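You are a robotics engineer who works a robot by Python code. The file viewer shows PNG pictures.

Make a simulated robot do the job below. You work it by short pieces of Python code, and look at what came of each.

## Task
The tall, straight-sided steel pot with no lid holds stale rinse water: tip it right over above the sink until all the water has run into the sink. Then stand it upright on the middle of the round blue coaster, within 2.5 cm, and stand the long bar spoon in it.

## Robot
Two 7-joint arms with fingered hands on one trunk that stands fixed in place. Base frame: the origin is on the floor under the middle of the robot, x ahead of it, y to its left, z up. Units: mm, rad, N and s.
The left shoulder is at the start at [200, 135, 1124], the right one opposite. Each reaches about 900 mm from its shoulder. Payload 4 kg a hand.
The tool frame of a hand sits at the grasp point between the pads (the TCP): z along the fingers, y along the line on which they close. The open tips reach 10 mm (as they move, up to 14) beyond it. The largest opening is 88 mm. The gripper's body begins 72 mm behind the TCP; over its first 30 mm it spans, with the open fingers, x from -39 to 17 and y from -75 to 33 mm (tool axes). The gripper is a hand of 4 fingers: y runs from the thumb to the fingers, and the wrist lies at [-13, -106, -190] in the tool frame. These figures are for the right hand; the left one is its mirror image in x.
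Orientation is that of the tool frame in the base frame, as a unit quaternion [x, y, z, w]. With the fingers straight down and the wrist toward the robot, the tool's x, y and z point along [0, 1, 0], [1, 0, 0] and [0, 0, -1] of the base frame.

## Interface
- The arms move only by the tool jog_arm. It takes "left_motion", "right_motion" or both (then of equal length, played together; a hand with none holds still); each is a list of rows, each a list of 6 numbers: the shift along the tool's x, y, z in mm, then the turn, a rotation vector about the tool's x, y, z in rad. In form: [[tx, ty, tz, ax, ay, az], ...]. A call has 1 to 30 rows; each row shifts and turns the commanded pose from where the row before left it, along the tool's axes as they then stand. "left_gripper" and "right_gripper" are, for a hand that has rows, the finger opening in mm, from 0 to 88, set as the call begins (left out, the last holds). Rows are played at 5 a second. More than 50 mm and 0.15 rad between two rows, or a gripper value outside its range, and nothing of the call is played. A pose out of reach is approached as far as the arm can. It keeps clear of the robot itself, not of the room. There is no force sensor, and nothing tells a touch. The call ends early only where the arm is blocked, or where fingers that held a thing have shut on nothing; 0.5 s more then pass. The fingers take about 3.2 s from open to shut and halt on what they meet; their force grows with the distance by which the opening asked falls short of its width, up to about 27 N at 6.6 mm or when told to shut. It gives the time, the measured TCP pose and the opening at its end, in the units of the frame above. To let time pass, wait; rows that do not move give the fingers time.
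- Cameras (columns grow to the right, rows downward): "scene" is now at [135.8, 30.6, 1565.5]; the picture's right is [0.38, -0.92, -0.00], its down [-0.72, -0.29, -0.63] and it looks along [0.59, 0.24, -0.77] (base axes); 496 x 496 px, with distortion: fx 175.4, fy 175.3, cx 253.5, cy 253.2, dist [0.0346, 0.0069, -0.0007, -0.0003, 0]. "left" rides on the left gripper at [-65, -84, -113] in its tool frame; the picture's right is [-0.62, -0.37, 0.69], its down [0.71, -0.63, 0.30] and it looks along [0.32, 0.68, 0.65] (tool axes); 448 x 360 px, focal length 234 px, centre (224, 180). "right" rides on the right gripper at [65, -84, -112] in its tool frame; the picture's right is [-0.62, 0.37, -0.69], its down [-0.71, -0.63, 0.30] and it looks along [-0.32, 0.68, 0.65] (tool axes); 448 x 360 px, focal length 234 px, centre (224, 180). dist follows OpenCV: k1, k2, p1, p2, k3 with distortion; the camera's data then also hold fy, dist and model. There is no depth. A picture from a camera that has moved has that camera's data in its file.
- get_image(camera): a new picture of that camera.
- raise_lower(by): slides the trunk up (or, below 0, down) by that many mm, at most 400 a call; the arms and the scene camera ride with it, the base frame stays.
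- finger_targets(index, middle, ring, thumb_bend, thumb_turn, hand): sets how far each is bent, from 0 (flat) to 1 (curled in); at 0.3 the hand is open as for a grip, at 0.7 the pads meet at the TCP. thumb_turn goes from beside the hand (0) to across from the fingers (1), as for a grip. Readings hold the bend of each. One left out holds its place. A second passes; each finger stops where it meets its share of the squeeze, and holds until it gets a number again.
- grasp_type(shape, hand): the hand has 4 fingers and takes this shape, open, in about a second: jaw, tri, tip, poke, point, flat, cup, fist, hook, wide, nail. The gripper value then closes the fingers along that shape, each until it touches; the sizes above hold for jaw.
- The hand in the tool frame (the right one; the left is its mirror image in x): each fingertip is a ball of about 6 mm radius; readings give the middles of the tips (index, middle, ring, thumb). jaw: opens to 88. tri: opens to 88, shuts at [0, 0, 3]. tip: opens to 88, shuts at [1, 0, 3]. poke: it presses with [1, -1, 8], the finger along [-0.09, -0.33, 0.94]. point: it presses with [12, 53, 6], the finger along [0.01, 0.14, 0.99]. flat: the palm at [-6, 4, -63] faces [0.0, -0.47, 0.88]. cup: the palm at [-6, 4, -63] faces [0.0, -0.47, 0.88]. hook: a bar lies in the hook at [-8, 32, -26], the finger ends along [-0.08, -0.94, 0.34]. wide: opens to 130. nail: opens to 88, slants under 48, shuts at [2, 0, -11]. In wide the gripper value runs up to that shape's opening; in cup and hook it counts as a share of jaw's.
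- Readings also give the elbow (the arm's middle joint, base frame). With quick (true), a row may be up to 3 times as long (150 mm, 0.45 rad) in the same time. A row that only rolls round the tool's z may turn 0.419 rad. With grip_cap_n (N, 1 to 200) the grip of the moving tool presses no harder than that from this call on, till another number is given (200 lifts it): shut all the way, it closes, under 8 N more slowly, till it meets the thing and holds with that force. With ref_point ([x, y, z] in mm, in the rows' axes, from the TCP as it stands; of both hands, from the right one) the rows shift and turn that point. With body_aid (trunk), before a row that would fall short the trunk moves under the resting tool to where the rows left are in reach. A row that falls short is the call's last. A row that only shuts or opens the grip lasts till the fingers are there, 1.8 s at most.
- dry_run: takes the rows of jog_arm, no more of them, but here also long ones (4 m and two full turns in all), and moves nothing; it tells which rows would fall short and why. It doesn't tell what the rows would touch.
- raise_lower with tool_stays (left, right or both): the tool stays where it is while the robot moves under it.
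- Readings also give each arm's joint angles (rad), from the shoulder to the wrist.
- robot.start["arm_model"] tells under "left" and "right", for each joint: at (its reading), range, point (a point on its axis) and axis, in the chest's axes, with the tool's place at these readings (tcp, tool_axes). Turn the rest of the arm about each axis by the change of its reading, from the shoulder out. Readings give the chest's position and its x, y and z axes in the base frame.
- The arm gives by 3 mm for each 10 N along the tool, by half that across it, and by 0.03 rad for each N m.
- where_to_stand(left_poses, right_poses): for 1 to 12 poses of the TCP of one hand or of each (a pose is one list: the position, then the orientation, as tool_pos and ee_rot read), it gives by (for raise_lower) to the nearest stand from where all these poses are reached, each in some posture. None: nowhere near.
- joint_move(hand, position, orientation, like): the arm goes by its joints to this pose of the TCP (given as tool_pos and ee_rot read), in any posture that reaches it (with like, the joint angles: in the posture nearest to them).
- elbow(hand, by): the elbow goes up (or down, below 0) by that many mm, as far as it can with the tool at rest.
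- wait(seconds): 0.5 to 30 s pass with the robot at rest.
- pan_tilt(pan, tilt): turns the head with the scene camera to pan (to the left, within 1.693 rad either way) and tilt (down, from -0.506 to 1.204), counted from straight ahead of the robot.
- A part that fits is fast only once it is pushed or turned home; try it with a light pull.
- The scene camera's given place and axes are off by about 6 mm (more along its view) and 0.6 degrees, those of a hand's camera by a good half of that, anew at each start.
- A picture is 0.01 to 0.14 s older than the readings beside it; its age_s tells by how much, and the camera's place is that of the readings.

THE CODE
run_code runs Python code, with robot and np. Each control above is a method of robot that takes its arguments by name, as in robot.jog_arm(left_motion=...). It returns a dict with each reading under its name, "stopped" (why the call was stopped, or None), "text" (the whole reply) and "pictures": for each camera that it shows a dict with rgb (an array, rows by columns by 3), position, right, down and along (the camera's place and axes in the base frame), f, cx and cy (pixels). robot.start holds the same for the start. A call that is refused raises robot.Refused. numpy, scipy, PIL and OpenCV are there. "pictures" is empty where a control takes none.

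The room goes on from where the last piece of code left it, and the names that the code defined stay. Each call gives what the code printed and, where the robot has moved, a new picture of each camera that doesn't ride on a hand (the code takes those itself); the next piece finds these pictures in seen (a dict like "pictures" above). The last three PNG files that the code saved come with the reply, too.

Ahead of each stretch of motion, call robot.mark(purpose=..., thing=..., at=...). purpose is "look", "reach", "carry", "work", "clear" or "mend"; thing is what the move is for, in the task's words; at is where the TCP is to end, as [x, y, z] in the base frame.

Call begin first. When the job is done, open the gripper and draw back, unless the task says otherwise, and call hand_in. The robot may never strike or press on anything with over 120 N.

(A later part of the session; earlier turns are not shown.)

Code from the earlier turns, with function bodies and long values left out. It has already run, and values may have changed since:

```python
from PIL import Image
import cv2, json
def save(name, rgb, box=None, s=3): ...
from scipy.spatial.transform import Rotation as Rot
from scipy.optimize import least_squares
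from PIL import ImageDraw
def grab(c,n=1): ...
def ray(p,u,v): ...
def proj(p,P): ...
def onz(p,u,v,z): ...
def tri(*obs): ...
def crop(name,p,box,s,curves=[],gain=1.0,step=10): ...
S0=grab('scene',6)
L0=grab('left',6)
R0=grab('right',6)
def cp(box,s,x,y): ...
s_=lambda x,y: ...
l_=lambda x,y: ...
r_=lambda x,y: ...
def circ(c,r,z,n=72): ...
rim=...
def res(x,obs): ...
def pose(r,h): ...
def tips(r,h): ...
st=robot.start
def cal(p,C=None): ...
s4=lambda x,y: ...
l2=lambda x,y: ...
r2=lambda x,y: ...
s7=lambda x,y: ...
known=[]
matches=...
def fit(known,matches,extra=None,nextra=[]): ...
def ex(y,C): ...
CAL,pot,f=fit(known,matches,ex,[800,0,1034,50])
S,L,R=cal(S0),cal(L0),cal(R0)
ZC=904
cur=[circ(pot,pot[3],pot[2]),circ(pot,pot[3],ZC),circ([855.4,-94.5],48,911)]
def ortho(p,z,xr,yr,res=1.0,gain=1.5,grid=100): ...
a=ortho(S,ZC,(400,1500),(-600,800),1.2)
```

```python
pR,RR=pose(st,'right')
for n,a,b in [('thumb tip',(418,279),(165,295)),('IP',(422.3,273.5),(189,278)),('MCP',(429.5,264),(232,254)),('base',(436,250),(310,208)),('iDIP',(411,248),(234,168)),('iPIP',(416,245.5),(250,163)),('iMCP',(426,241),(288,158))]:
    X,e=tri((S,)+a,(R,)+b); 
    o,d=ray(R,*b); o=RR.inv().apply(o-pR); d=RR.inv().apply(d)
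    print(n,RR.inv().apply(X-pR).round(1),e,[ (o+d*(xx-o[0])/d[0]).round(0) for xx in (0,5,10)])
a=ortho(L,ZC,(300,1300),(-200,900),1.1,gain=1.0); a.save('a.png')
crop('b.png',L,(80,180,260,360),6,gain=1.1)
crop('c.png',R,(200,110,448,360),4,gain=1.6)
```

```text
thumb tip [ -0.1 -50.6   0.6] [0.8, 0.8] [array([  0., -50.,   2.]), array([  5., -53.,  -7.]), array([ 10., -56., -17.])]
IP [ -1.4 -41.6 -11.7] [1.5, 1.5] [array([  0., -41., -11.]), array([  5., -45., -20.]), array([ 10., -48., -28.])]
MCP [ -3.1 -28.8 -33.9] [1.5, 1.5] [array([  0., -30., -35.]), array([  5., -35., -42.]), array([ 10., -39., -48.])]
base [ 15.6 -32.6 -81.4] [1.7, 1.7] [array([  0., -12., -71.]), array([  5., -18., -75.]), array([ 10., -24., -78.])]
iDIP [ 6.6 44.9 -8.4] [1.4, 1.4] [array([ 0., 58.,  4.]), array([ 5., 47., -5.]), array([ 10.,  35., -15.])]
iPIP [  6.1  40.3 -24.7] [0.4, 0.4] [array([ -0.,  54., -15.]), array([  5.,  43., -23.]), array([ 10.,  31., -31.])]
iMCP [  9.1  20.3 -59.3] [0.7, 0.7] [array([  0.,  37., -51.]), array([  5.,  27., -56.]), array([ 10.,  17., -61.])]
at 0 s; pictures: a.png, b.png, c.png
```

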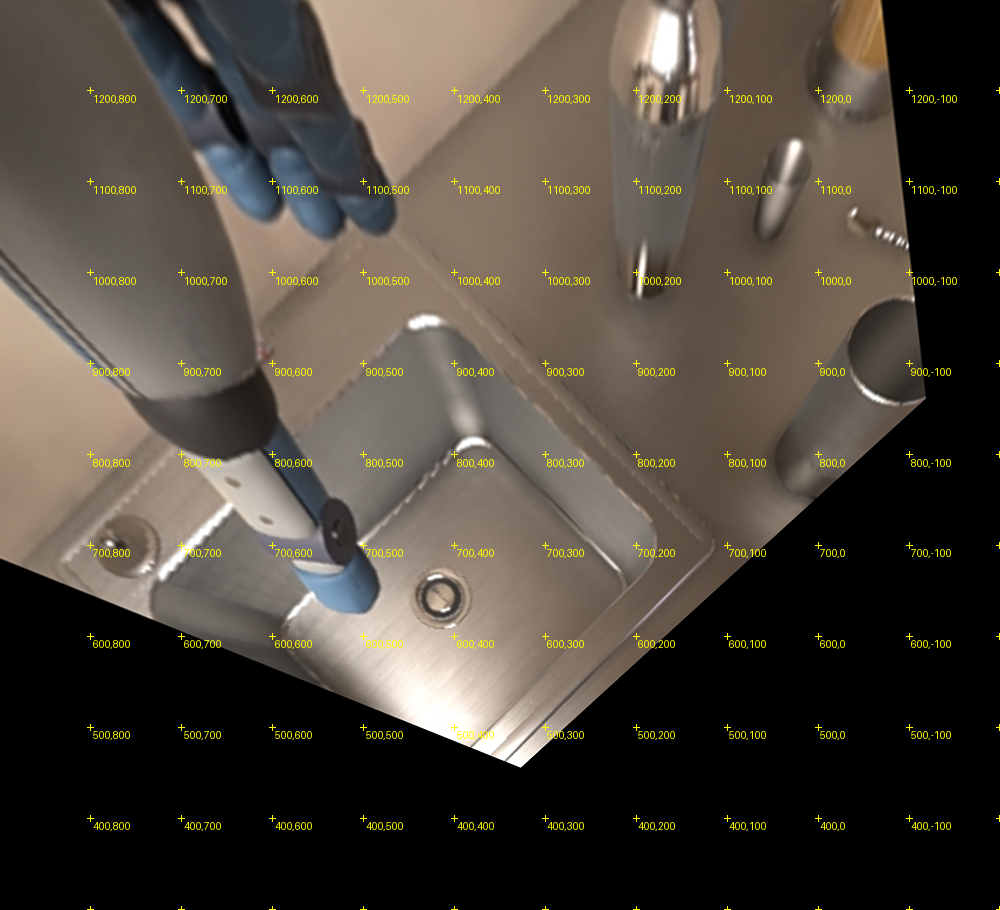

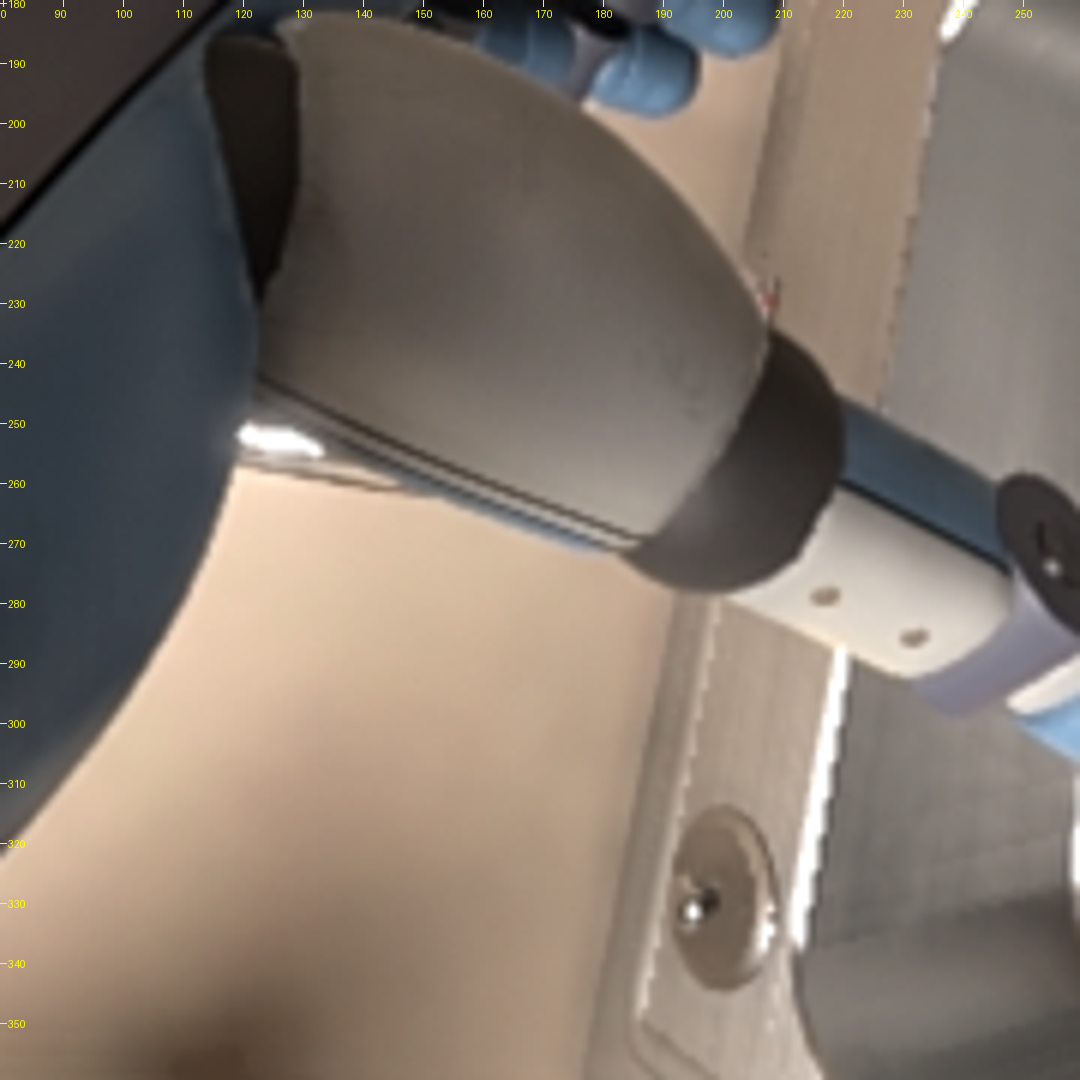

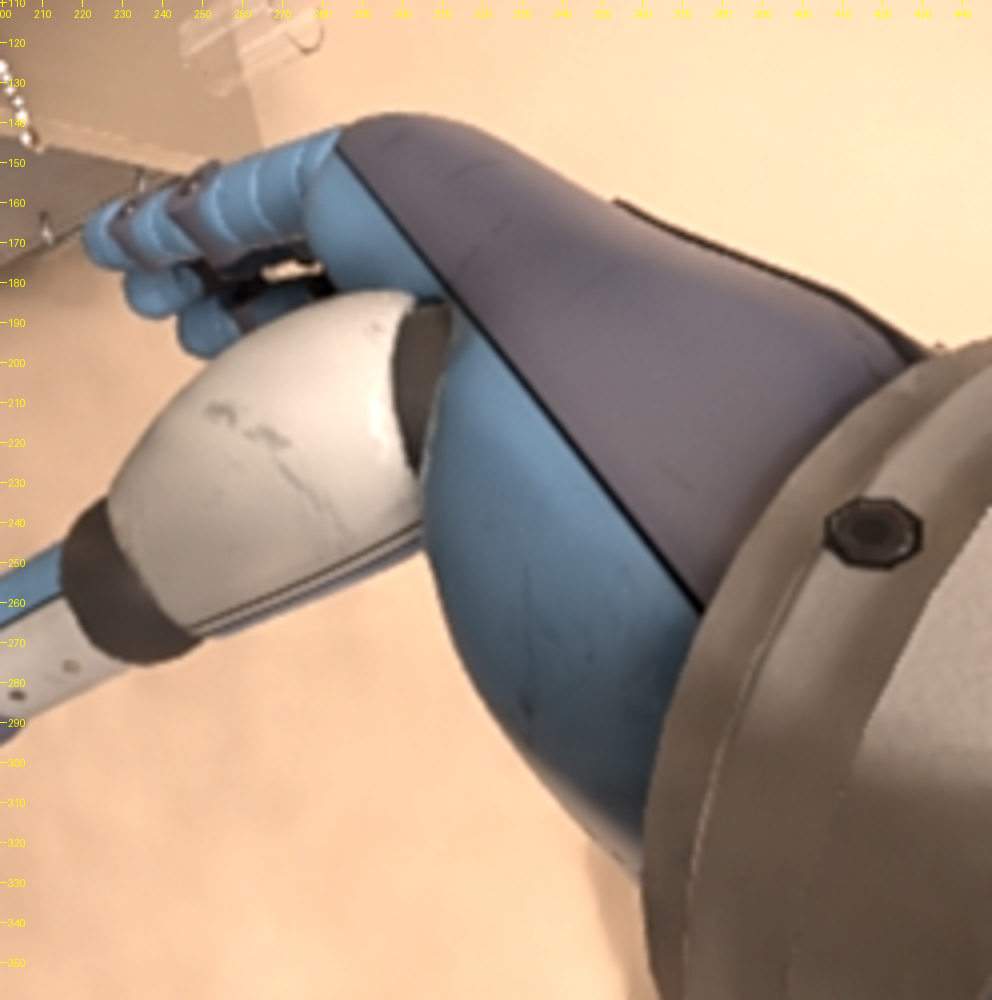

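```python
AM=robot.start['arm_model']
def fk(h,q,chest=np.array([200.3,0,1124.2])):
    m=AM[h]; Rm=np.eye(3); t=np.zeros(3); pts=[]
    for i in range(7):
        a=np.array(m['axis'][i]);a/=np.linalg.norm(a); p=np.array(m['point'][i])
        pts.append(Rm@p+t+chest)
        Ri=Rot.from_rotvec(a*(q[i]-m['at'][i])).as_matrix()
        t=t+Rm@(p-Ri@p); Rm=Rm@Ri
    return Rm@np.array(m['tcp'])+t+chest, Rot.from_matrix(Rm@np.array(m['tool_axes']).T), np.array(pts)
def ik(h,p,Rr,q0,chest=np.array([200.3,0,1124.2]),w=2):
    lo,hi=np.array(AM[h]['range']).T
    def r(q):
        P,Q,_=fk(h,q,chest); return np.r_[P-p,300*(Q*Rr.inv()).as_rotvec(),w*(q-q0)]
    f=least_squares(r,np.clip(q0,lo+.051,hi-.051),bounds=(lo+.05,hi-.05)); return f.x,np.linalg.norm(f.fun[:6])
def side(psi,xup,pitch=0):
    psi=np.radians(psi); z=np.array([np.cos(psi),np.sin(psi),0]); x=np.array([0,0,1. if xup else -1.])
    return Rot.from_matrix(np.c_[x,np.cross(z,x),z])
def rows_from(p0,Q0,poses):
    rows=[]
    for p,Q in poses:
        rows.append(list(map(float,np.r_[Q0.inv().apply(p-p0),(Q0.inv()*Q).as_rotvec()]))); p0,Q0=p,Q
    return rows
def lin(p0,Q0,p1,Q1,n,ease=False):
    rv=(Q0.inv()*Q1).as_rotvec(); ts=np.arange(1,n+1)/n
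    if ease: ts=ts*ts*(3-2*ts)
    return [(p0+(np.array(p1)-p0)*t,Q0*Rot.from_rotvec(rv*t)) for t in ts]
def sim(h,q,poses,every=1,chest=np.array([200.3,0,1124.2])):
    q=np.array(q)
    for i,(p,Q) in enumerate(poses):
        q,e=ik(h,p,Q,q,chest)
        if i%every==every-1 or e>1:
            pts=fk(h,q,chest)[2]; print(i,p.round(),q.round(2),'err',round(e,1),'elb',pts[3].round(),'wr',pts[5].round())
    return q
for h,psi,sg in [('left',-35,-1),('left',-35,1),('right',55,-1)]:
    print(h,psi,sg)
    p0,Q0=pose(st,h); Qg=side(psi,h=='right'); pg=np.array([795,6,980.])
    ps=lin(p0,Q0,pg,Qg,8)
    Q2=side(psi+30,h=='right'); p2=np.array([680,320,1030.])
    ps+=lin(pg,Qg,p2,Q2,4)
    ax=Q2.apply([0,.3,.954])
    ps+=[(p2,Rot.from_rotvec(sg*ax*np.radians(a))*Q2) for a in range(20,161,20)]
    sim(h,st[h+'_joint angles'],ps,4)
    print(robot.dry_run(**{h+'_motion':rows_from(p0,Q0,ps)}))
```

```text
left -35 -1
3 [ 692.  156. 1126.] [ 0.25  0.21 -0.03  2.32  2.35  0.63 -1.79] err 0.0 elb [ 308.  163. 1469.] wr [ 512.  223. 1228.]
5 [ 744.   81. 1053.] [-0.71  0.83 -0.94  2.31  2.81  1.24 -1.2 ] err 23.3 elb [ 431.  -27. 1351.] wr [ 544.  156. 1112.]
6 [ 769.   43. 1017.] [ 0.85  1.56  1.15  2.19  2.81  1.31 -2.95] err 31.6 elb [ 462.  384. 1114.] wr [555.  98. 998.]
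7 [795.   6. 980.] [ 0.67  1.72  1.21  2.02  2.81  1.46 -2.89] err 0.0 elb [ 499.  326. 1058.] wr [579.  28. 967.]
11 [ 680.  320. 1030.] [ 1.4   1.65  1.2   2.4   2.81  1.6  -2.95] err 3.6 elb [ 293.  483. 1085.] wr [ 481.  232. 1013.]
12 [ 680.  320. 1030.] [ 1.48  1.95  1.36  2.41  2.81  1.49 -2.95] err 16.7 elb [265. 462. 984.] wr [ 481.  226. 1015.]
13 [ 680.  320. 1030.] [ 1.5   2.01  1.34  2.41  2.81  1.45 -2.67] err 40.2 elb [259. 454. 964.] wr [ 477.  222. 1006.]
14 [ 680.  320. 1030.] [ 1.53  2.01  1.3   2.41  2.81  1.36 -2.31] err 61.9 elb [249. 455. 963.] wr [471. 225. 996.]
15 [ 680.  320. 1030.] [-0.43  1.   -1.04  2.43  2.81  1.32  0.67] err 18.0 elb [ 496.   32. 1305.] wr [ 475.  268. 1087.]
19 [ 680.  320. 1030.] [ 0.04  0.84 -0.62  2.38  2.56  1.68  1.63] err 0.0 elb [ 485.  167. 1344.] wr [ 464.  310. 1057.]
{'stopped': None, 'text': 'left hand would fall short: row 7, 8, 9, 10, 20 (row 7: joint 1, 2 at its end (1 is at the shoulder); short by 39.0 mm and 0.14 rad; another posture of the arm reaches the last pose; with body_aid the robot looks for a place from which the rows are in reach)\nleft fingertips at the last pose, as now bent (base frame): [[704.0, 285.0, 1011.0], [706.0, 280.0, 1024.0], [704.0, 273.0, 1037.0], [655.0, 363.0, 1048.0]]', 'left hand would fall short': 'row 7, 8, 9, 10, 20 (row 7: joint 1, 2 at its end (1 is at the shoulder); short by 39.0 mm and 0.14 rad; another posture of the arm reaches the last pose; with body_aid the robot looks for a place from which the rows are in reach)', 'left fingertips at the last pose, as now bent (base frame)': [[704.0, 285.0, 1011.0], [706.0, 280.0, 1024.0], [704.0, 273.0, 1037.0], [655.0, 363.0, 1048.0]], 'pictures': {}}
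left -35 1
3 [ 692.  156. 1126.] [ 0.25  0.21 -0.03  2.32  2.35  0.63 -1.79] err 0.0 elb [ 308.  163. 1469.] wr [ 512.  223. 1228.]
5 [ 744.   81. 1053.] [-0.71  0.83 -0.94  2.31  2.81  1.24 -1.2 ] err 23.3 elb [ 431.  -27. 1351.] wr [ 544.  156. 1112.]
6 [ 769.   43. 1017.] [ 0.85  1.56  1.15  2.19  2.81  1.31 -2.95] err 31.6 elb [ 462.  384. 1114.] wr [555.  98. 998.]
7 [795.   6. 980.] [ 0.67  1.72  1.21  2.02  2.81  1.46 -2.89] err 0.0 elb [ 499.  326. 1058.] wr [579.  28. 967.]
11 [ 680.  320. 1030.] [ 1.4   1.65  1.2   2.4   2.81  1.6  -2.95] err 3.6 elb [ 293.  483. 1085.] wr [ 481.  232. 1013.]
14 [ 680.  320. 1030.] [ 0.81  1.    0.37  2.34  2.81  1.95 -2.95] err 7.1 elb [ 430.  360. 1289.] wr [472. 270. 983.]
15 [ 680.  320. 1030.] [ 0.53  0.91 -0.02  2.31  2.81  1.96 -2.95] err 24.6 elb [ 463.  292. 1317.] wr [469. 302. 996.]
16 [ 680.  320. 1030.] [ 0.22  0.9  -0.45  2.3   2.81  1.96 -2.95] err 45.3 elb [ 491.  218. 1323.] wr [ 468.  329. 1021.]
17 [ 680.  320. 1030.] [-0.06  0.99 -0.85  2.3   2.81  1.96 -2.95] err 65.6 elb [ 514.  143. 1303.] wr [ 468.  344. 1057.]
18 [ 680.  320. 1030.] [-0.29  1.15 -1.2   2.31  2.81  1.96 -2.95] err 84.3 elb [ 530.   73. 1260.] wr [ 470.  344. 1097.]
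19 [ 680.  320. 1030.] [-0.44  1.37 -1.49  2.34  2.81  1.96 -2.95] err 100.2 elb [ 535.   18. 1194.] wr [ 474.  328. 1134.]
{'stopped': None, 'text': 'left hand would fall short: row 7, 8, 9, 10 (row 7: joint 1, 2 at its end (1 is at the shoulder); short by 39.0 mm and 0.14 rad; another posture of the arm reaches the last pose; with body_aid the robot looks for a place from which the rows are in reach)\nleft fingertips at the last pose, as now bent (base frame): [[704.0, 281.0, 1043.0], [705.0, 286.0, 1056.0], [701.0, 289.0, 1070.0], [655.0, 363.0, 1015.0]]', 'left hand would fall short': 'row 7, 8, 9, 10 (row 7: joint 1, 2 at its end (1 is at the shoulder); short by 39.0 mm and 0.14 rad; another posture of the arm reaches the last pose; with body_aid the robot looks for a place from which the rows are in reach)', 'left fingertips at the last pose, as now bent (base frame)': [[704.0, 281.0, 1043.0], [705.0, 286.0, 1056.0], [701.0, 289.0, 1070.0], [655.0, 363.0, 1015.0]], 'pictures': {}}
right 55 -1
3 [ 679. -119. 1088.] [ 0.33  0.3   0.08  2.32  2.18  0.68 -1.74] err 0.0 elb [ 334. -178. 1458.] wr [ 521. -220. 1199.]
7 [795.   6. 980.] [ 0.23  1.09  0.4   1.99  2.81  1.36 -1.87] err 0.0 elb [ 529. -196. 1262.] wr [599. -89. 967.]
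11 [ 680.  320. 1030.] [-0.09  1.14  0.76  1.87  2.81  1.09 -2.13] err 0.0 elb [ 535.  -81. 1250.] wr [ 558.  140. 1017.]
15 [ 680.  320. 1030.] [-0.34  1.08  0.3   1.73  2.47  1.47 -2.95] err 0.0 elb [ 511.  -12. 1262.] wr [603. 121. 984.]
17 [ 680.  320. 1030.] [-0.98  1.19 -0.67  1.67  2.81  1.84 -2.95] err 1.7 elb [ 409.  140. 1231.] wr [630. 110. 999.]
18 [ 680.  320. 1030.] [-1.09  1.29 -0.99  1.62  2.81  1.87 -2.95] err 39.9 elb [ 388.  163. 1206.] wr [ 658.  102. 1042.]
19 [ 680.  320. 1030.] [-1.19  1.39 -1.29  1.6   2.81  1.87 -2.95] err 80.6 elb [ 363.  183. 1180.] wr [ 665.  109. 1098.]
{'stopped': None, 'text': 'every row is in reach\nright fingertips at the last pose, as now bent (base frame): [[644.0, 353.0, 1041.0], [648.0, 353.0, 1054.0], [651.0, 348.0, 1068.0], [716.0, 290.0, 1014.0]]', 'every row is in reach': '', 'right fingertips at the last pose, as now bent (base frame)': [[644.0, 353.0, 1041.0], [648.0, 353.0, 1054.0], [651.0, 348.0, 1068.0], [716.0, 290.0, 1014.0]], 'pictures': {}}
at 0 s; pictures: scene
```

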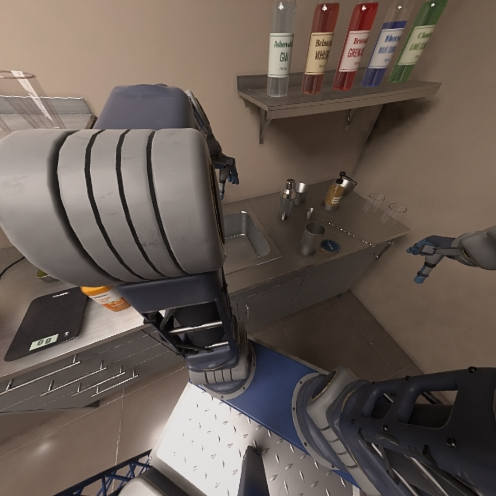

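```python
h='right'; q0=np.array(st['right_joint angles'])
Qg=side(50,True); pg=np.array([795.5,6.3,982.])-Qg.apply([0,-6,0]); ppre=pg-Qg.apply([-10,0,95])
qpre,e=ik(h,ppre,Qg,np.array([0.3,0.7,0.3,2.2,-0.3,-1.4,1.5])); print(ppre,qpre,e)
for t in np.linspace(0,1,6):
    P,Q,pts=fk(h,q0+(qpre-q0)*t); print(P.round(),pts[3].round(),pts[5].round())
ps=lin(ppre,Qg,pg,Qg,2)
Q2=side(58,True); p2=np.array([695,325,1055.])
ps+=lin(pg,Qg,p2,Q2,4)
ax=Q2.apply([0,.25,.968])
ps+=[(p2,Rot.from_rotvec(-ax*np.radians(a))*Q2) for a in range(20,161,20)]
sim(h,qpre,ps,2)
def down(hd,lean=0):
    hd=np.radians(hd); y=np.array([np.cos(hd),np.sin(hd),0]); z=np.array([0,0,-1.])
    return Rot.from_matrix(np.c_[np.cross(y,z),y,z])*Rot.from_rotvec([-np.radians(lean),0,0])
for P in [(957,-258,908),(970,-230,908),(980,-207,908)]:
    print(P,ik(h,np.array(P),down(-24.5),q0),robot.where_to_stand(right_poses=[list(P)+list(down(-24.5).as_quat())])['text'])
for u,v in [(120,257),(150,262),(125,252),(208,229)]:
    o,d=ray(L,u,v); print([ (o+d*(x-o[0])/d[0]).round() for x in (650,700,750,800,850)])
```

```text
[739.031 -70.331 992.   ] [ 0.248  0.983  0.228  2.232 -0.341 -1.563  1.373] 0.007971766073961535
[ 561. -244. 1197.] [ 180. -123. 1486.] [ 455. -257. 1387.]
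[ 633. -275. 1133.] [ 254. -158. 1482.] [ 510. -255. 1312.]
[ 701. -269. 1078.] [ 329. -185. 1459.] [ 547. -240. 1229.]
[ 752. -220. 1032.] [ 400. -202. 1419.] [ 565. -215. 1142.]
[ 767. -144. 1003.] [ 462. -209. 1363.] [ 561. -183. 1058.]
[739. -70. 992.] [ 511. -206. 1295.] [ 536. -148.  979.]
1 [800.   2. 982.] [ 0.11  1.06  0.31  2.   -0.18 -1.42  1.32] err 0.0 elb [ 529. -162. 1272.] wr [597. -75. 969.]
3 [ 748.  164. 1018.] [-0.14  1.01  0.48  2.02  0.1  -1.45  1.15] err 0.0 elb [ 516.  -74. 1290.] wr [ 550.   72. 1006.]
5 [ 695.  325. 1055.] [-0.41  1.02  0.62  1.82  0.35 -1.39  0.96] err 0.0 elb [ 487.   12. 1287.] wr [ 505.  220. 1042.]
7 [ 695.  325. 1055.] [-0.56  1.01  0.34  1.8   0.2  -1.55  0.55] err 0.0 elb [ 467.   48. 1286.] wr [ 519.  205. 1010.]
9 [ 695.  325. 1055.] [-0.7   1.01  0.05  1.79  0.02 -1.62  0.14] err 0.0 elb [ 446.   75. 1287.] wr [544. 178. 999.]
11 [ 695.  325. 1055.] [-0.85  0.99 -0.24  1.8  -0.17 -1.59 -0.28] err 0.0 elb [ 418.   99. 1293.] wr [ 569.  152. 1014.]
13 [ 695.  325. 1055.] [-1.01  0.98 -0.53  1.82 -0.33 -1.48 -0.7 ] err 0.0 elb [ 382.  124. 1300.] wr [ 581.  140. 1048.]
(957, -258, 908) (array([ 0.377,  1.374,  0.799,  0.718,  1.823, -0.76 , -2.301]), np.float64(0.25295156728137974)) by: None
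(970, -230, 908) (array([ 0.299,  1.427,  0.845,  0.588,  1.809, -0.814, -2.337]), np.float64(0.3288272830555447)) by: None
(980, -207, 908) (array([ 0.217,  1.489,  0.917,  0.426,  1.783, -0.869, -2.401]), np.float64(0.5684243989103108)) by: None
[array([ 650.,  430., 1280.]), array([ 700.,  496., 1244.]), array([ 750.,  561., 1209.]), array([ 800.,  627., 1174.]), array([ 850.,  693., 1138.])]
[array([ 650.,  434., 1245.]), array([ 700.,  501., 1198.]), array([ 750.,  568., 1150.]), array([ 800.,  636., 1103.]), array([ 850.,  703., 1056.])]
[array([ 650.,  422., 1279.]), array([ 700.,  485., 1243.]), array([ 750.,  548., 1207.]), array([ 800.,  611., 1172.]), array([ 850.,  674., 1136.])]
[array([ 650.,  371., 1212.]), array([ 700.,  416., 1153.]), array([ 750.,  462., 1094.]), array([ 800.,  507., 1035.]), array([850., 552., 976.])]
at 0 s; pictures: scene
```

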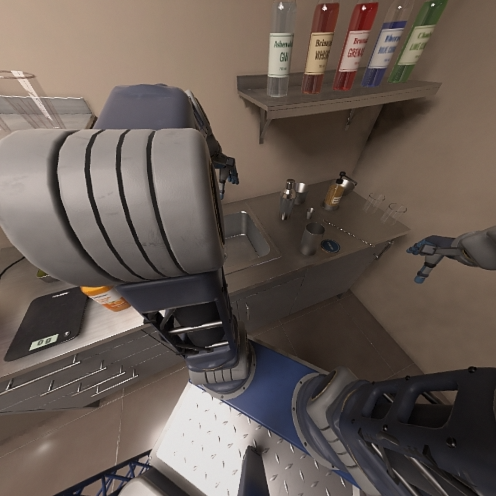

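```python
p0,Q0=pose(st,'right')
for P in [(945,-284,908),(957,-258,908),(970,-230,908)]:
  for lean in [0,5,10,20]:
    Q=down(-24.5,-lean)
    print(P,lean,Q.apply([0,0,1]),robot.where_to_stand(right_poses=[list(P)+list(Q.as_quat())])['text'],'|',robot.dry_run(right_motion=rows_from(p0,Q0,lin(p0,Q0,np.array(P,float),Q,10)))['text'].split('\n')[0])
print(robot.where_to_stand(right_poses=[list(p)+list(Q.as_quat()) for p,Q in ps[1::2]])['text'])
```

```text
(945, -284, 908) 0 [ 0.  0. -1.] by: None | every row is in reach
(945, -284, 908) 5 [-0.079  0.036 -0.996] by: None | every row is in reach
(945, -284, 908) 10 [-0.158  0.072 -0.985] by: None | every row is in reach
(945, -284, 908) 20 [-0.311  0.142 -0.94 ] by: None | right hand would fall short: row 10 (row 10: the arm is stretched; short by 41.0 mm and 0.052 rad; no clear posture reaches the last pose from here; it does with the tool turned by [0.157, -0.489, -0.122] rad about the base axes; with body_aid the robot looks for a place from which the rows are in reach)
(957, -258, 908) 0 [ 0.  0. -1.] by: None | every row is in reach
(957, -258, 908) 5 [-0.079  0.036 -0.996] by: None | every row is in reach
(957, -258, 908) 10 [-0.158  0.072 -0.985] by: None | right hand would fall short: row 10 (row 10: the arm is stretched; short by 11.0 mm and 0.017 rad; no clear posture reaches the last pose from here; it does with the tool turned by [0.175, -0.489, -0.07] rad about the base axes; with body_aid the robot looks for a place from which the rows are in reach)
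(957, -258, 908) 20 [-0.311  0.142 -0.94 ] by: None | right hand would fall short: row 10 (row 10: the arm is stretched; short by 48.0 mm and 0.052 rad; no clear posture reaches the last pose from here; it does with the tool turned by [-0.209, -0.471, 0.0] rad about the base axes; with body_aid the robot looks for a place from which the rows are in reach)
(970, -230, 908) 0 [ 0.  0. -1.] by: None | every row is in reach
(970, -230, 908) 5 [-0.079  0.036 -0.996] by: None | right hand would fall short: row 10 (row 10: the arm is stretched; short by 3.0 mm and 0.0 rad; no clear posture reaches the last pose from here; it does with the tool turned by [0.175, -0.489, -0.035] rad about the base axes; with body_aid the robot looks for a place from which the rows are in reach)
(970, -230, 908) 10 [-0.158  0.072 -0.985] by: None | right hand would fall short: row 10 (row 10: the arm is stretched; short by 21.0 mm and 0.017 rad; no clear posture reaches the last pose from here; it does with the tool turned by [0.175, -0.489, -0.07] rad about the base axes; with body_aid the robot looks for a place from which the rows are in reach)
(970, -230, 908) 20 [-0.311  0.142 -0.94 ] by: None | right hand would fall short: row 9, 10 (row 9: the arm is stretched; short by 7.0 mm and 0.0 rad; no clear posture reaches the last pose from here; with body_aid the robot looks for a place from which the rows are in reach)
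by: 0.0
at 0 s; pictures: scene
```

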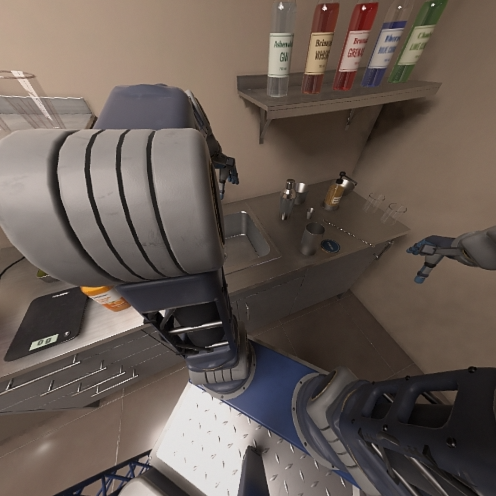

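```python
ppre=pg-Qg.apply([-10,0,110])
qpre,e=ik('right',ppre,Qg,qpre)
robot.mark(purpose='reach',thing='tall steel pot',at=[float(v) for v in pg])
r=robot.grasp_type(shape='wide',hand='right'); print(r['text'])
r=robot.joint_move(hand='right',position=ppre.tolist(),orientation=Qg.as_quat().tolist(),like=qpre.tolist()); print(r['text'])
def look(c,n=3):
    q=grab(c,n); q['n']=c; return q
R1=look('right');S1=look('scene');st1=r
cur=[circ(pot,pot[3],pot[2]),circ(pot,pot[3],ZC),circ([855.4,-94.5],45,911),tips(r,'right')]
crop('a.png',cal(R1),(0,0,448,360),2.5,cur,gain=1.4,step=20)
crop('b.png',cal(S1),(240,160,420,340),6,cur,gain=1.5)
```

```text
time: 0.9
left_tool_pos: [590.5, 304.6, 1272.5]
left_ee_rot: [0.708, 0.707, -0.001, 0.0]
left_gripper_width: 87.7
left_shape: jaw
left_bend: [0.3, 0.3, 0.3, 0.3, 0.97]
left_fingertips: [[-5.5, 48.7, 2.3], [9.0, 50.3, 3.2], [22.6, 49.4, -0.4], [0.5, -50.4, 0.9]]
left_joint angles: [0.496, -0.058, -0.075, 1.812, 0.433, 0.871, -0.766]
left_elbow: [211.4, 145.0, 1486.5]
right_tool_pos: [563.3, -245.0, 1196.4]
right_ee_rot: [0.707, 0.707, -0.001, -0.001]
right_gripper_width: 124.2
right_shape: wide
right_bend: [0.14, 0.16, 0.13, 0.0, 1.0]
right_fingertips: [[4.9, 69.0, -10.3], [-8.9, 70.3, -10.3], [-22.9, 70.6, -13.4], [0.4, -69.8, -11.8]]
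right_joint angles: [0.501, -0.162, 0.049, 2.162, 0.494, 0.602, -0.782]
right_elbow: [177.9, -123.2, 1485.2]
trunk travel left (down, up): [-579.0, 191.0]
chest position: [200.3, -0.0, 1124.2]
chest axes: [[1.0, 0.0, -0.0011], [0.0, 1.0, -0.0001], [0.0011, 0.0001, 1.0]]
head pan, tilt: [0.391, 0.883]
time: 4.5
left_tool_pos: [590.3, 304.7, 1272.6]
left_ee_rot: [0.708, 0.707, -0.001, 0.0]
left_gripper_width: 87.7
left_shape: jaw
left_bend: [0.3, 0.3, 0.3, 0.3, 0.97]
left_fingertips: [[-5.5, 48.7, 2.3], [9.0, 50.3, 3.2], [22.6, 49.4, -0.4], [0.5, -50.4, 0.9]]
left_joint angles: [0.496, -0.059, -0.077, 1.813, 0.435, 0.871, -0.766]
left_elbow: [212.5, 145.3, 1489.9]
right_tool_pos: [730.0, -82.3, 991.8]
right_ee_rot: [0.64, 0.299, 0.642, -0.299]
right_gripper_width: 129.3
right_shape: wide
right_bend: [0.13, 0.15, 0.12, 0.0, 1.0]
right_fingertips: [[4.9, 70.2, -11.8], [-8.9, 71.2, -10.8], [-22.2, 71.1, -13.9], [0.8, -71.4, -13.1]]
right_joint angles: [0.295, 0.981, 0.236, 2.265, -0.38, -1.587, 1.354]
right_elbow: [506.6, -221.2, 1295.7]
trunk travel left (down, up): [-579.0, 191.0]
chest position: [200.7, -0.1, 1124.4]
chest axes: [[1.0, 0.0, -0.0014], [0.0, 1.0, 0.0], [0.0014, 0.0, 1.0]]
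head pan, tilt: [0.391, 0.883]
at 4 s; pictures: scene, a.png, b.png
```

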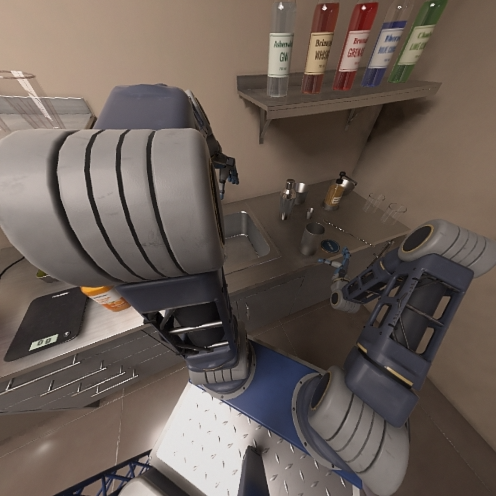

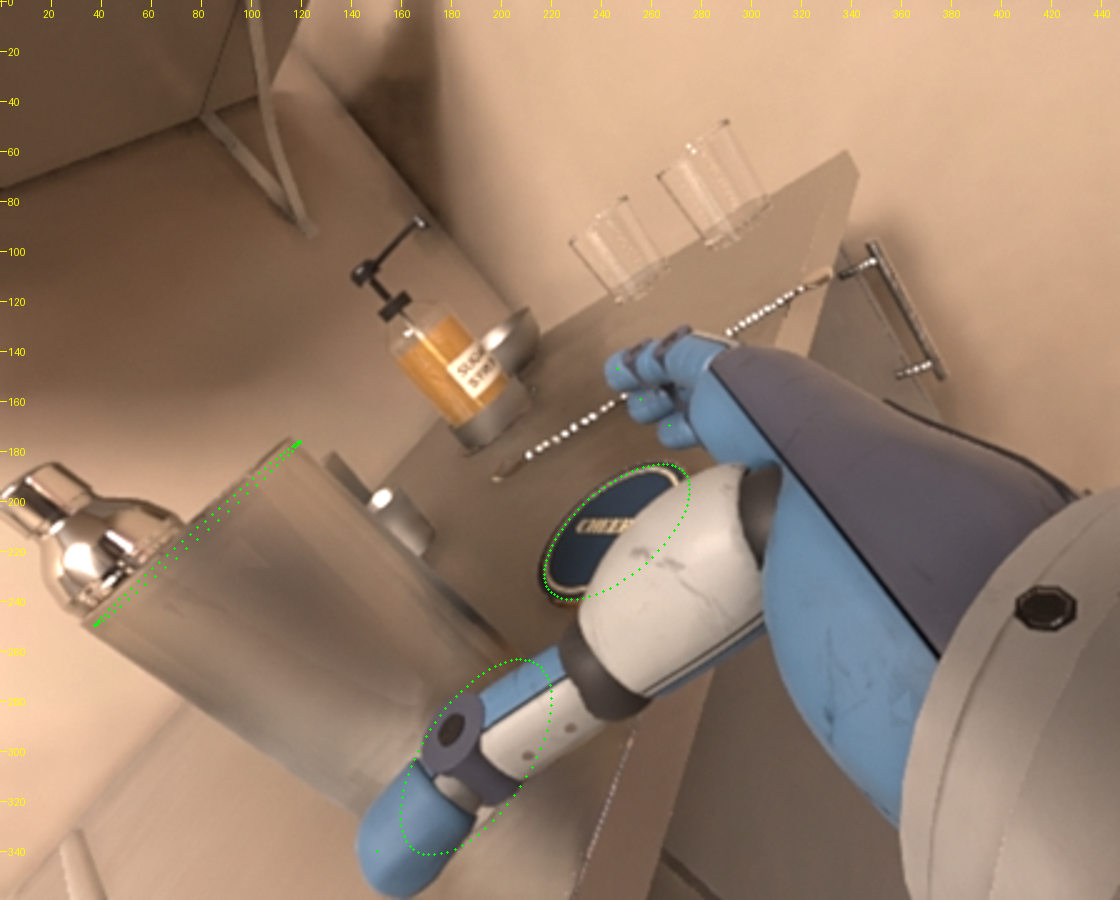

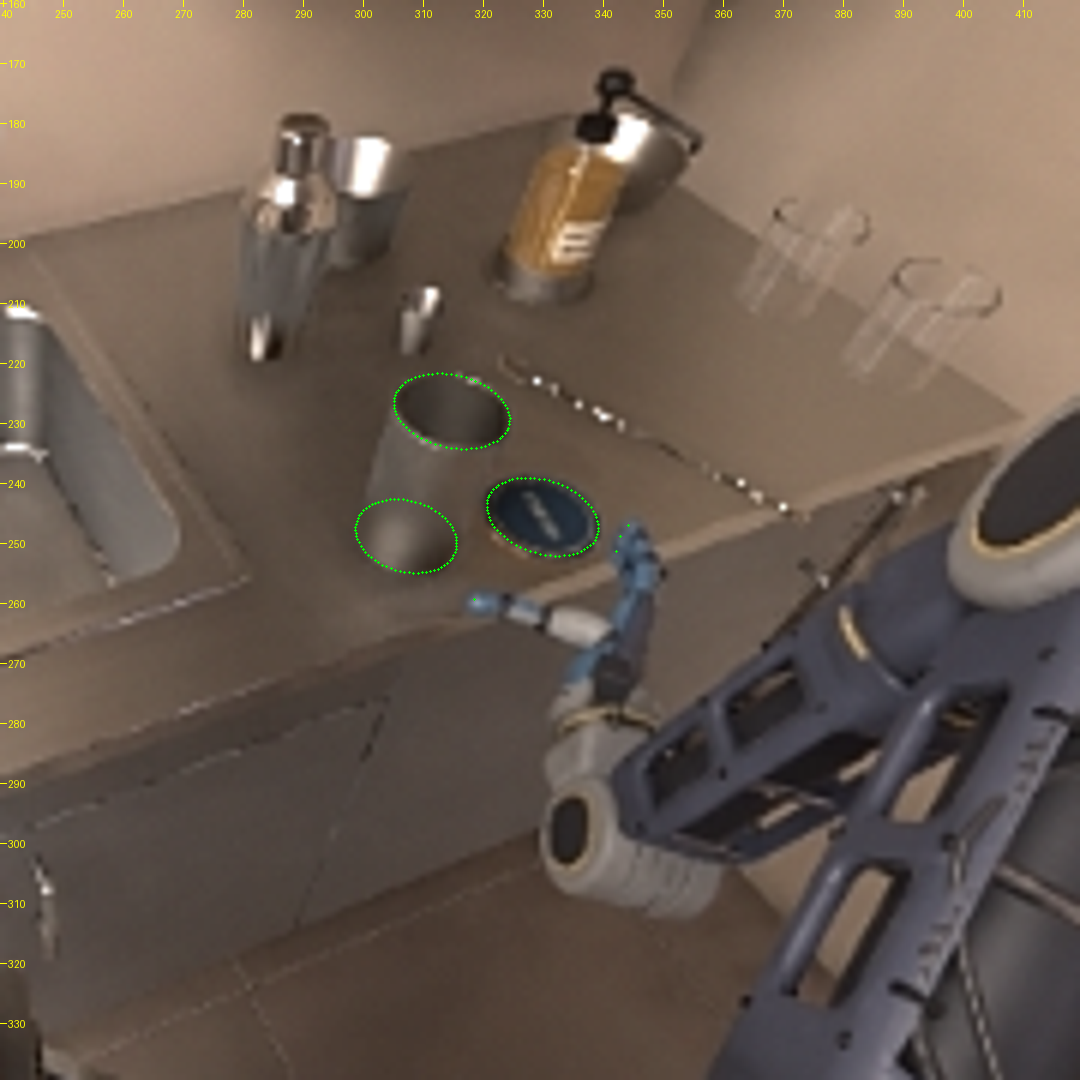

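```python
crop('a.png',R1,(20,160,230,340),5,gain=1.5)
crop('b.png',R1,(185,85,385,255),5.5,gain=1.5)
crop('c.png',cal(S1),(305,235,365,290),18,[tips(st1,'right')],gain=1.6)
```

```text
at 4 s; pictures: a.png, b.png, c.png
```

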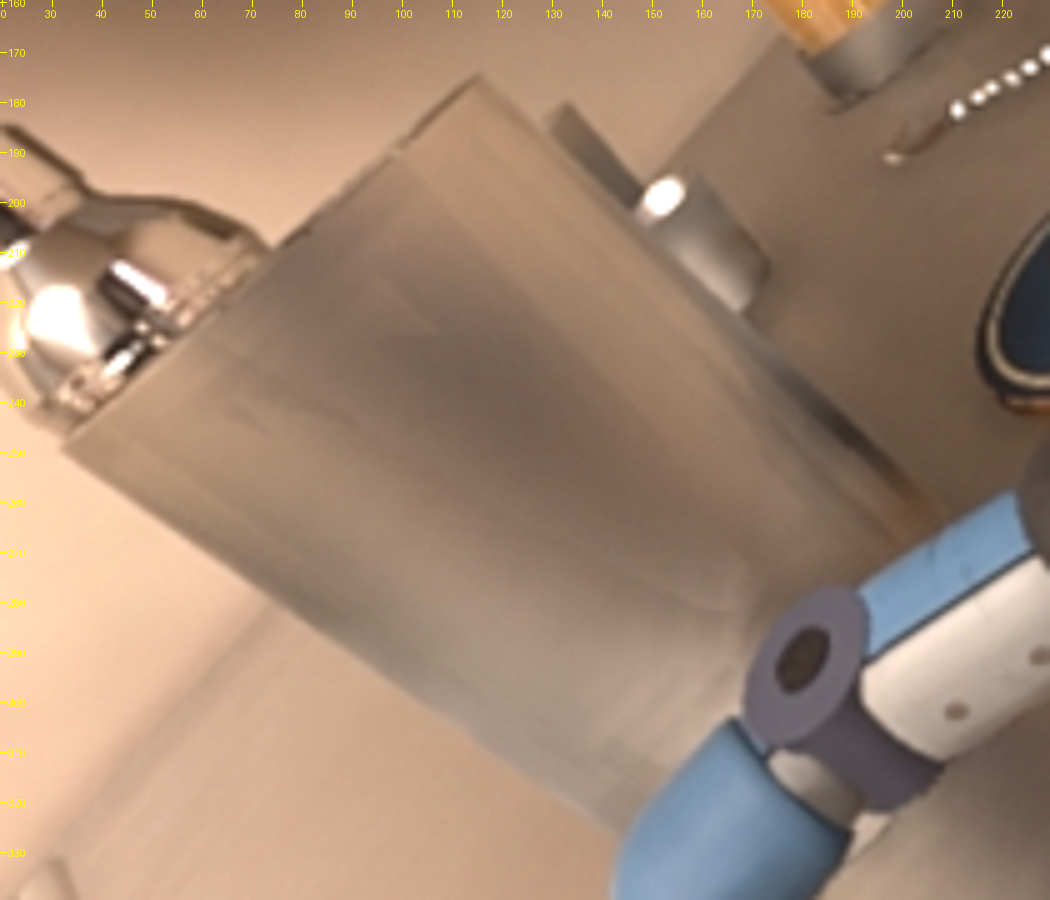

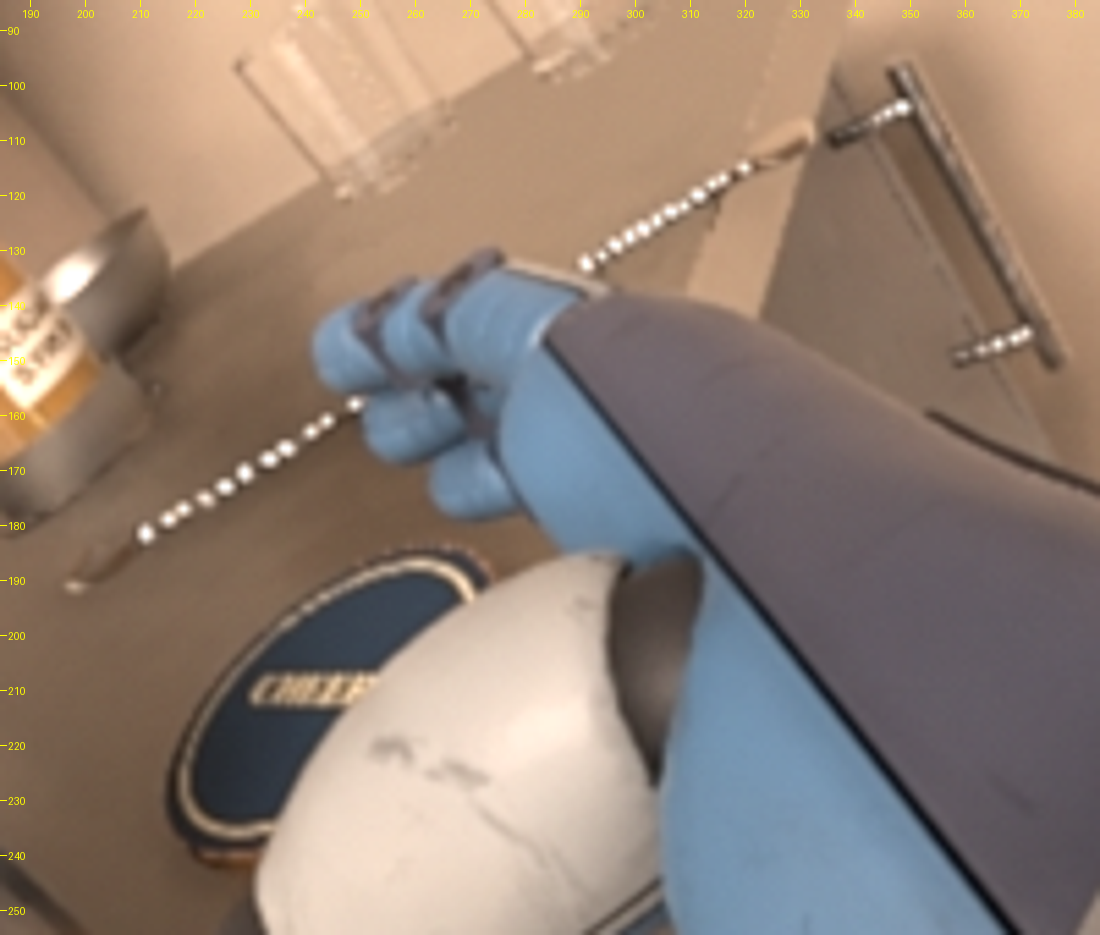

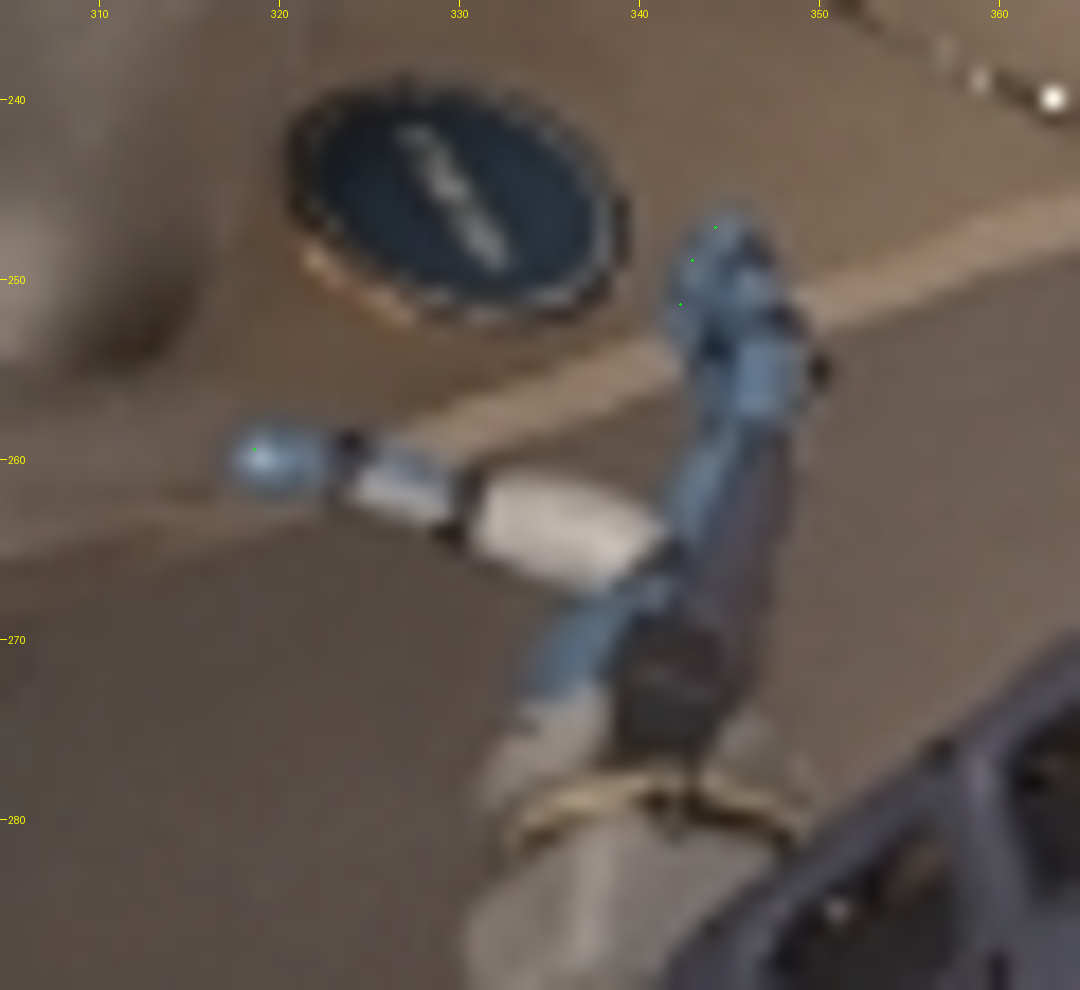

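```python
ra=lambda x,y:(R1,)+cp((20,160),5,x,y)
rb=lambda x,y:(R1,)+cp((185,85),5.5,x,y)
rc=lambda x,y:(R1,)+cp((0,0),2.5,x,y)
sc=lambda x,y:(S1,)+cp((305,235),18,x,y)
sil=[ra(66,450),ra(270,595),ra(615,835),ra(482,76),ra(640,222),ra(945,515)]
rimz=[ra(66,443),ra(478,73)]
ring=[rb(183,790),rb(205,828),rb(255,830),rb(215,705),rb(305,607),rb(420,562),rb(470,590),
      r_(462,432),r_(515,383),r_(600,425),r_(654,515),r_(600,562),r_(510,515)]
matches['bowl'][0].append(rb(66,588)); matches['end'][0].append(rb(803,135)); matches['pumpspout'][0].append(rc(424,226))
matches['corner']=([s4(783,716),rc(848,150)],.8)
matches['glass1'][0].append(rc(598,219)); matches['glass2'][0].append(rc(693,148))
T1=tips(st1,'right'); known+=[(S1,T1[0],sc(722,235)[1:],.6),(S1,T1[3],sc(258,458)[1:],.6)]
def ex(y,C):
    r=[ (np.hypot(*(onz(cal(o[0],C),o[1],o[2],y[2])[:2]-y[:2]))-y[3]+.8)/(3 if o[0] is S0 else 1.5) for o in rim]
    for ob in sil:
        o,d=ray(cal(ob[0],C),*ob[1:]); n=np.array([-d[1],d[0]]);n/=np.linalg.norm(n); r.append((abs((y[:2]-o[:2])@n)-y[3])/.8)
    for ob in rimz:
        o,d=ray(cal(ob[0],C),*ob[1:]); t=(y[:2]-o[:2])@d[:2]/(d[:2]@d[:2]); r.append((o[2]+t*d[2]-y[2])/1)
    r+=[(np.hypot(*(onz(cal(o[0],C),o[1],o[2],y[6])[:2]-y[4:6]))-y[7])/1.2 for o in ring]
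    return r
CAL,y,f=fit(known,matches,ex,list(pot)+[855,-95,910,42]); print(CAL,y,np.round(ex(y,CAL),1))
pot=y[:4];coast=y[4:]
p1,Q1=pose(st1,'right')
for n,(x,yy),xx in [('thumb tip',(258,458),0),('IP',(345,465),0),('IP in',(350,432),0),('MCP',(465,505),0),('MCP in',(470,470),0),('bulge in',(560,475),0),('bulge in2',(640,505),0),('base',(670,565),0),('palm',(672,480),5),('palm2',(700,425),5),('iMCP',(755,440),5),('iPIP',(770,325),5),('iDIP',(750,260),5),('itip',(722,235),5)]:
    print(n,Q1.inv().apply(onz(cal(S1),*sc(x,yy)[1:],p1[2]+xx)-p1).round(1))
for n,(x,yy) in [('tip',(400,852)),('IP',(468,752)),('MCP',(610,668)),('base',(775,520))]:
    print(n,Q1.inv().apply(onz(cal(R1),*rc(x,yy)[1:],p1[2])-p1).round(1))
print('pot in tool',Q1.inv().apply(np.r_[pot[:2],p1[2]]-p1))
```

```text
known scene [0.499 0.105]
known scene [-0.042  0.084]
known scene [ 0.104 -0.158]
known scene [-0.91 -0.07]
known scene [0.108 0.137]
known scene [-0.035 -0.108]
known scene [-0.068  0.354]
known scene [-0.76  -0.219]
known right [0.266 1.156]
known right [-0.278 -0.138]
known right [0.034 0.129]
known right [-0.019 -2.143]
known left [0.622 0.537]
known left [-0.209 -0.276]
known left [0.549 0.646]
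known left [-2.843 -1.735]
known scene [-0.299 -0.462]
known scene [-0.125 -0.457]
coaster [848.7 -93.  917.5] [[0.0, -0.2], [-0.0, 0.1]]
bowl [1049.3  -29.5  914.6] [[0.1, 0.0], [0.3, -0.6], [0.4, 0.6], [0.2, -0.3]]
end [ 930.9 -288.4  913.7] [[-0.3, 0.1], [0.1, 1.2], [-0.5, -0.0]]
bracket [1158.6  412.1 1212.6] [[0.0, 0.0], [-0.0, 0.0]]
sinkcorner [696.1 112.8 908.7] [[0.2, -0.1], [0.0, 0.1]]
shakertop [ 987.4  187.3 1132.5] [[-0.2, 0.9], [-0.3, -0.2]]
shelfbackcorner [1067.8  491.5 1412.5] [[-0.3, -0.0], [0.1, -0.1]]
door [771.  -24.  793.3] [[-0.2, -1.5], [-0.2, 0.5]]
glass1 [1238.6 -265.8 1004.6] [[0.1, 0.3], [0.2, 0.1], [-0.2, 0.1]]
glass2 [1171.4 -361.1 1002. ] [[-0.2, 0.2], [0.3, 0.2], [-0.1, 0.0]]
pumpspout [1125.4 -119.9 1100.3] [[0.3, 0.6], [0.1, -0.5], [0.3, 0.0]]
handle [1073.3 -396.7  731.8] [[-0.1, -0.6], [-0.1, 0.3]]
corner [1149.  -473.1  909.3] [[0.2, 0.3], [-0.1, 0.0]]
{'scene': array([ 1.394, -6.393,  2.381,  0.015,  0.001, -0.009]), 'left': array([ 3.198,  0.847,  1.736, -0.002,  0.008,  0.003]), 'right': array([ 4.781,  2.822, -2.111,  0.001, -0.002,  0.   ])} [ 791.052    6.467 1047.135   41.678  852.079  -93.686  915.728   40.184] [ 0.2  0.7  1.  -0.8  0.1  0.   0.6  0.5 -0.7  0.4  0.5  0.1  0.   0.1  0.6  0.5  0.1 -0.   0.2  0.1  0.7  0.   0.2  0.2 -0.1 -0.5 -0.3 -0.6 -0.2  0.2 -1.
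  0.2  1.   0.5  1.   0.6 -1.   0.9  0.2  0.2 -0.1  0.4 -2.9  0.5  0.2 -3. ]
thumb tip [  0.1 -72.  -14.8]
IP [  0.1 -55.7 -25.5]
IP in [  0.1 -47.9 -18.5]
MCP [  0.2 -39.4 -46.7]
MCP in [  0.1 -31.3 -39.5]
bulge in [  0.1 -14.1 -49.9]
bulge in2 [  0.2  -4.3 -64.5]
base [  0.2 -10.9 -80.1]
palm [  5.2   2.8 -64.4]
palm2 [  5.1  20.4 -55.5]
iMCP [  5.1  28.2 -64.4]
iPIP [  5.   57.6 -40.5]
iDIP [  5.   69.1 -23.3]
itip [  5.   69.3 -14.3]
tip [  0.1 -71.4 -19.4]
IP [  0.1 -55.2 -24.5]
MCP [  0.2 -40.8 -51.1]
base [  0.2 -15.8 -76. ]
pot in tool [ -0.263 -10.263 107.246]
at 4 s; pictures: none, as the robot has not moved
```

```python
ZC=909.5
cmd=[ppre.copy(),Qg]
def brief(r):
    print('t',r['time'],'stopped',r['stopped'],r['right_tool_pos'],r['right_ee_rot'],'w',r['right_gripper_width'],r['right_bend'],r['right_fingertips'],'q',r['right_joint angles'],'elb',r['right_elbow'],'chest',r['chest position'])
def go(poses,grip=None,**kw):
    global cmd,last
    a=dict(right_motion=rows_from(cmd[0],cmd[1],poses),**kw)
    if grip is not None:a['right_gripper']=grip
    r=robot.jog_arm(**a); cmd=[np.array(poses[-1][0],float),poses[-1][1]]; last=r; brief(r)
    if r['stopped']: print(r['text'])
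    return r
pg=np.array([pot[0],pot[1],981.])-Qg.apply([0,-11,0])
robot.mark(purpose='reach',thing='tall steel pot',at=pg.tolist())
r=go([(ppre+(pg-ppre)*t,Qg) for t in (.22,.52,.77,.93,1)])
R2=look('right');S2=look('scene');st2=r
cur=[circ(pot,pot[3],pot[2]),circ(pot,pot[3],ZC),circ(pot,pot[3],981),tips(r,'right')]
crop('a.png',cal(R2),(0,0,448,360),2.5,cur,gain=1.4,step=20)
crop('b.png',cal(S2),(280,210,350,280),14,[tips(r,'right'),cur[0]],gain=1.5)
```

```text
t 6.7 stopped None [800.6, -0.2, 981.3] [0.642, 0.299, 0.64, -0.298] w 129.4 [0.13, 0.15, 0.12, 0.0, 1.0] [[4.9, 70.2, -11.8], [-8.9, 71.2, -10.8], [-22.2, 71.1, -13.9], [-0.8, -70.8, -14.1]] q [0.148, 1.059, 0.342, 2.011, -0.197, -1.415, 1.297] elb [530.4, -170.7, 1271.6] chest [200.7, 0.1, 1124.3]
at 7 s; pictures: scene, a.png, b.png
```

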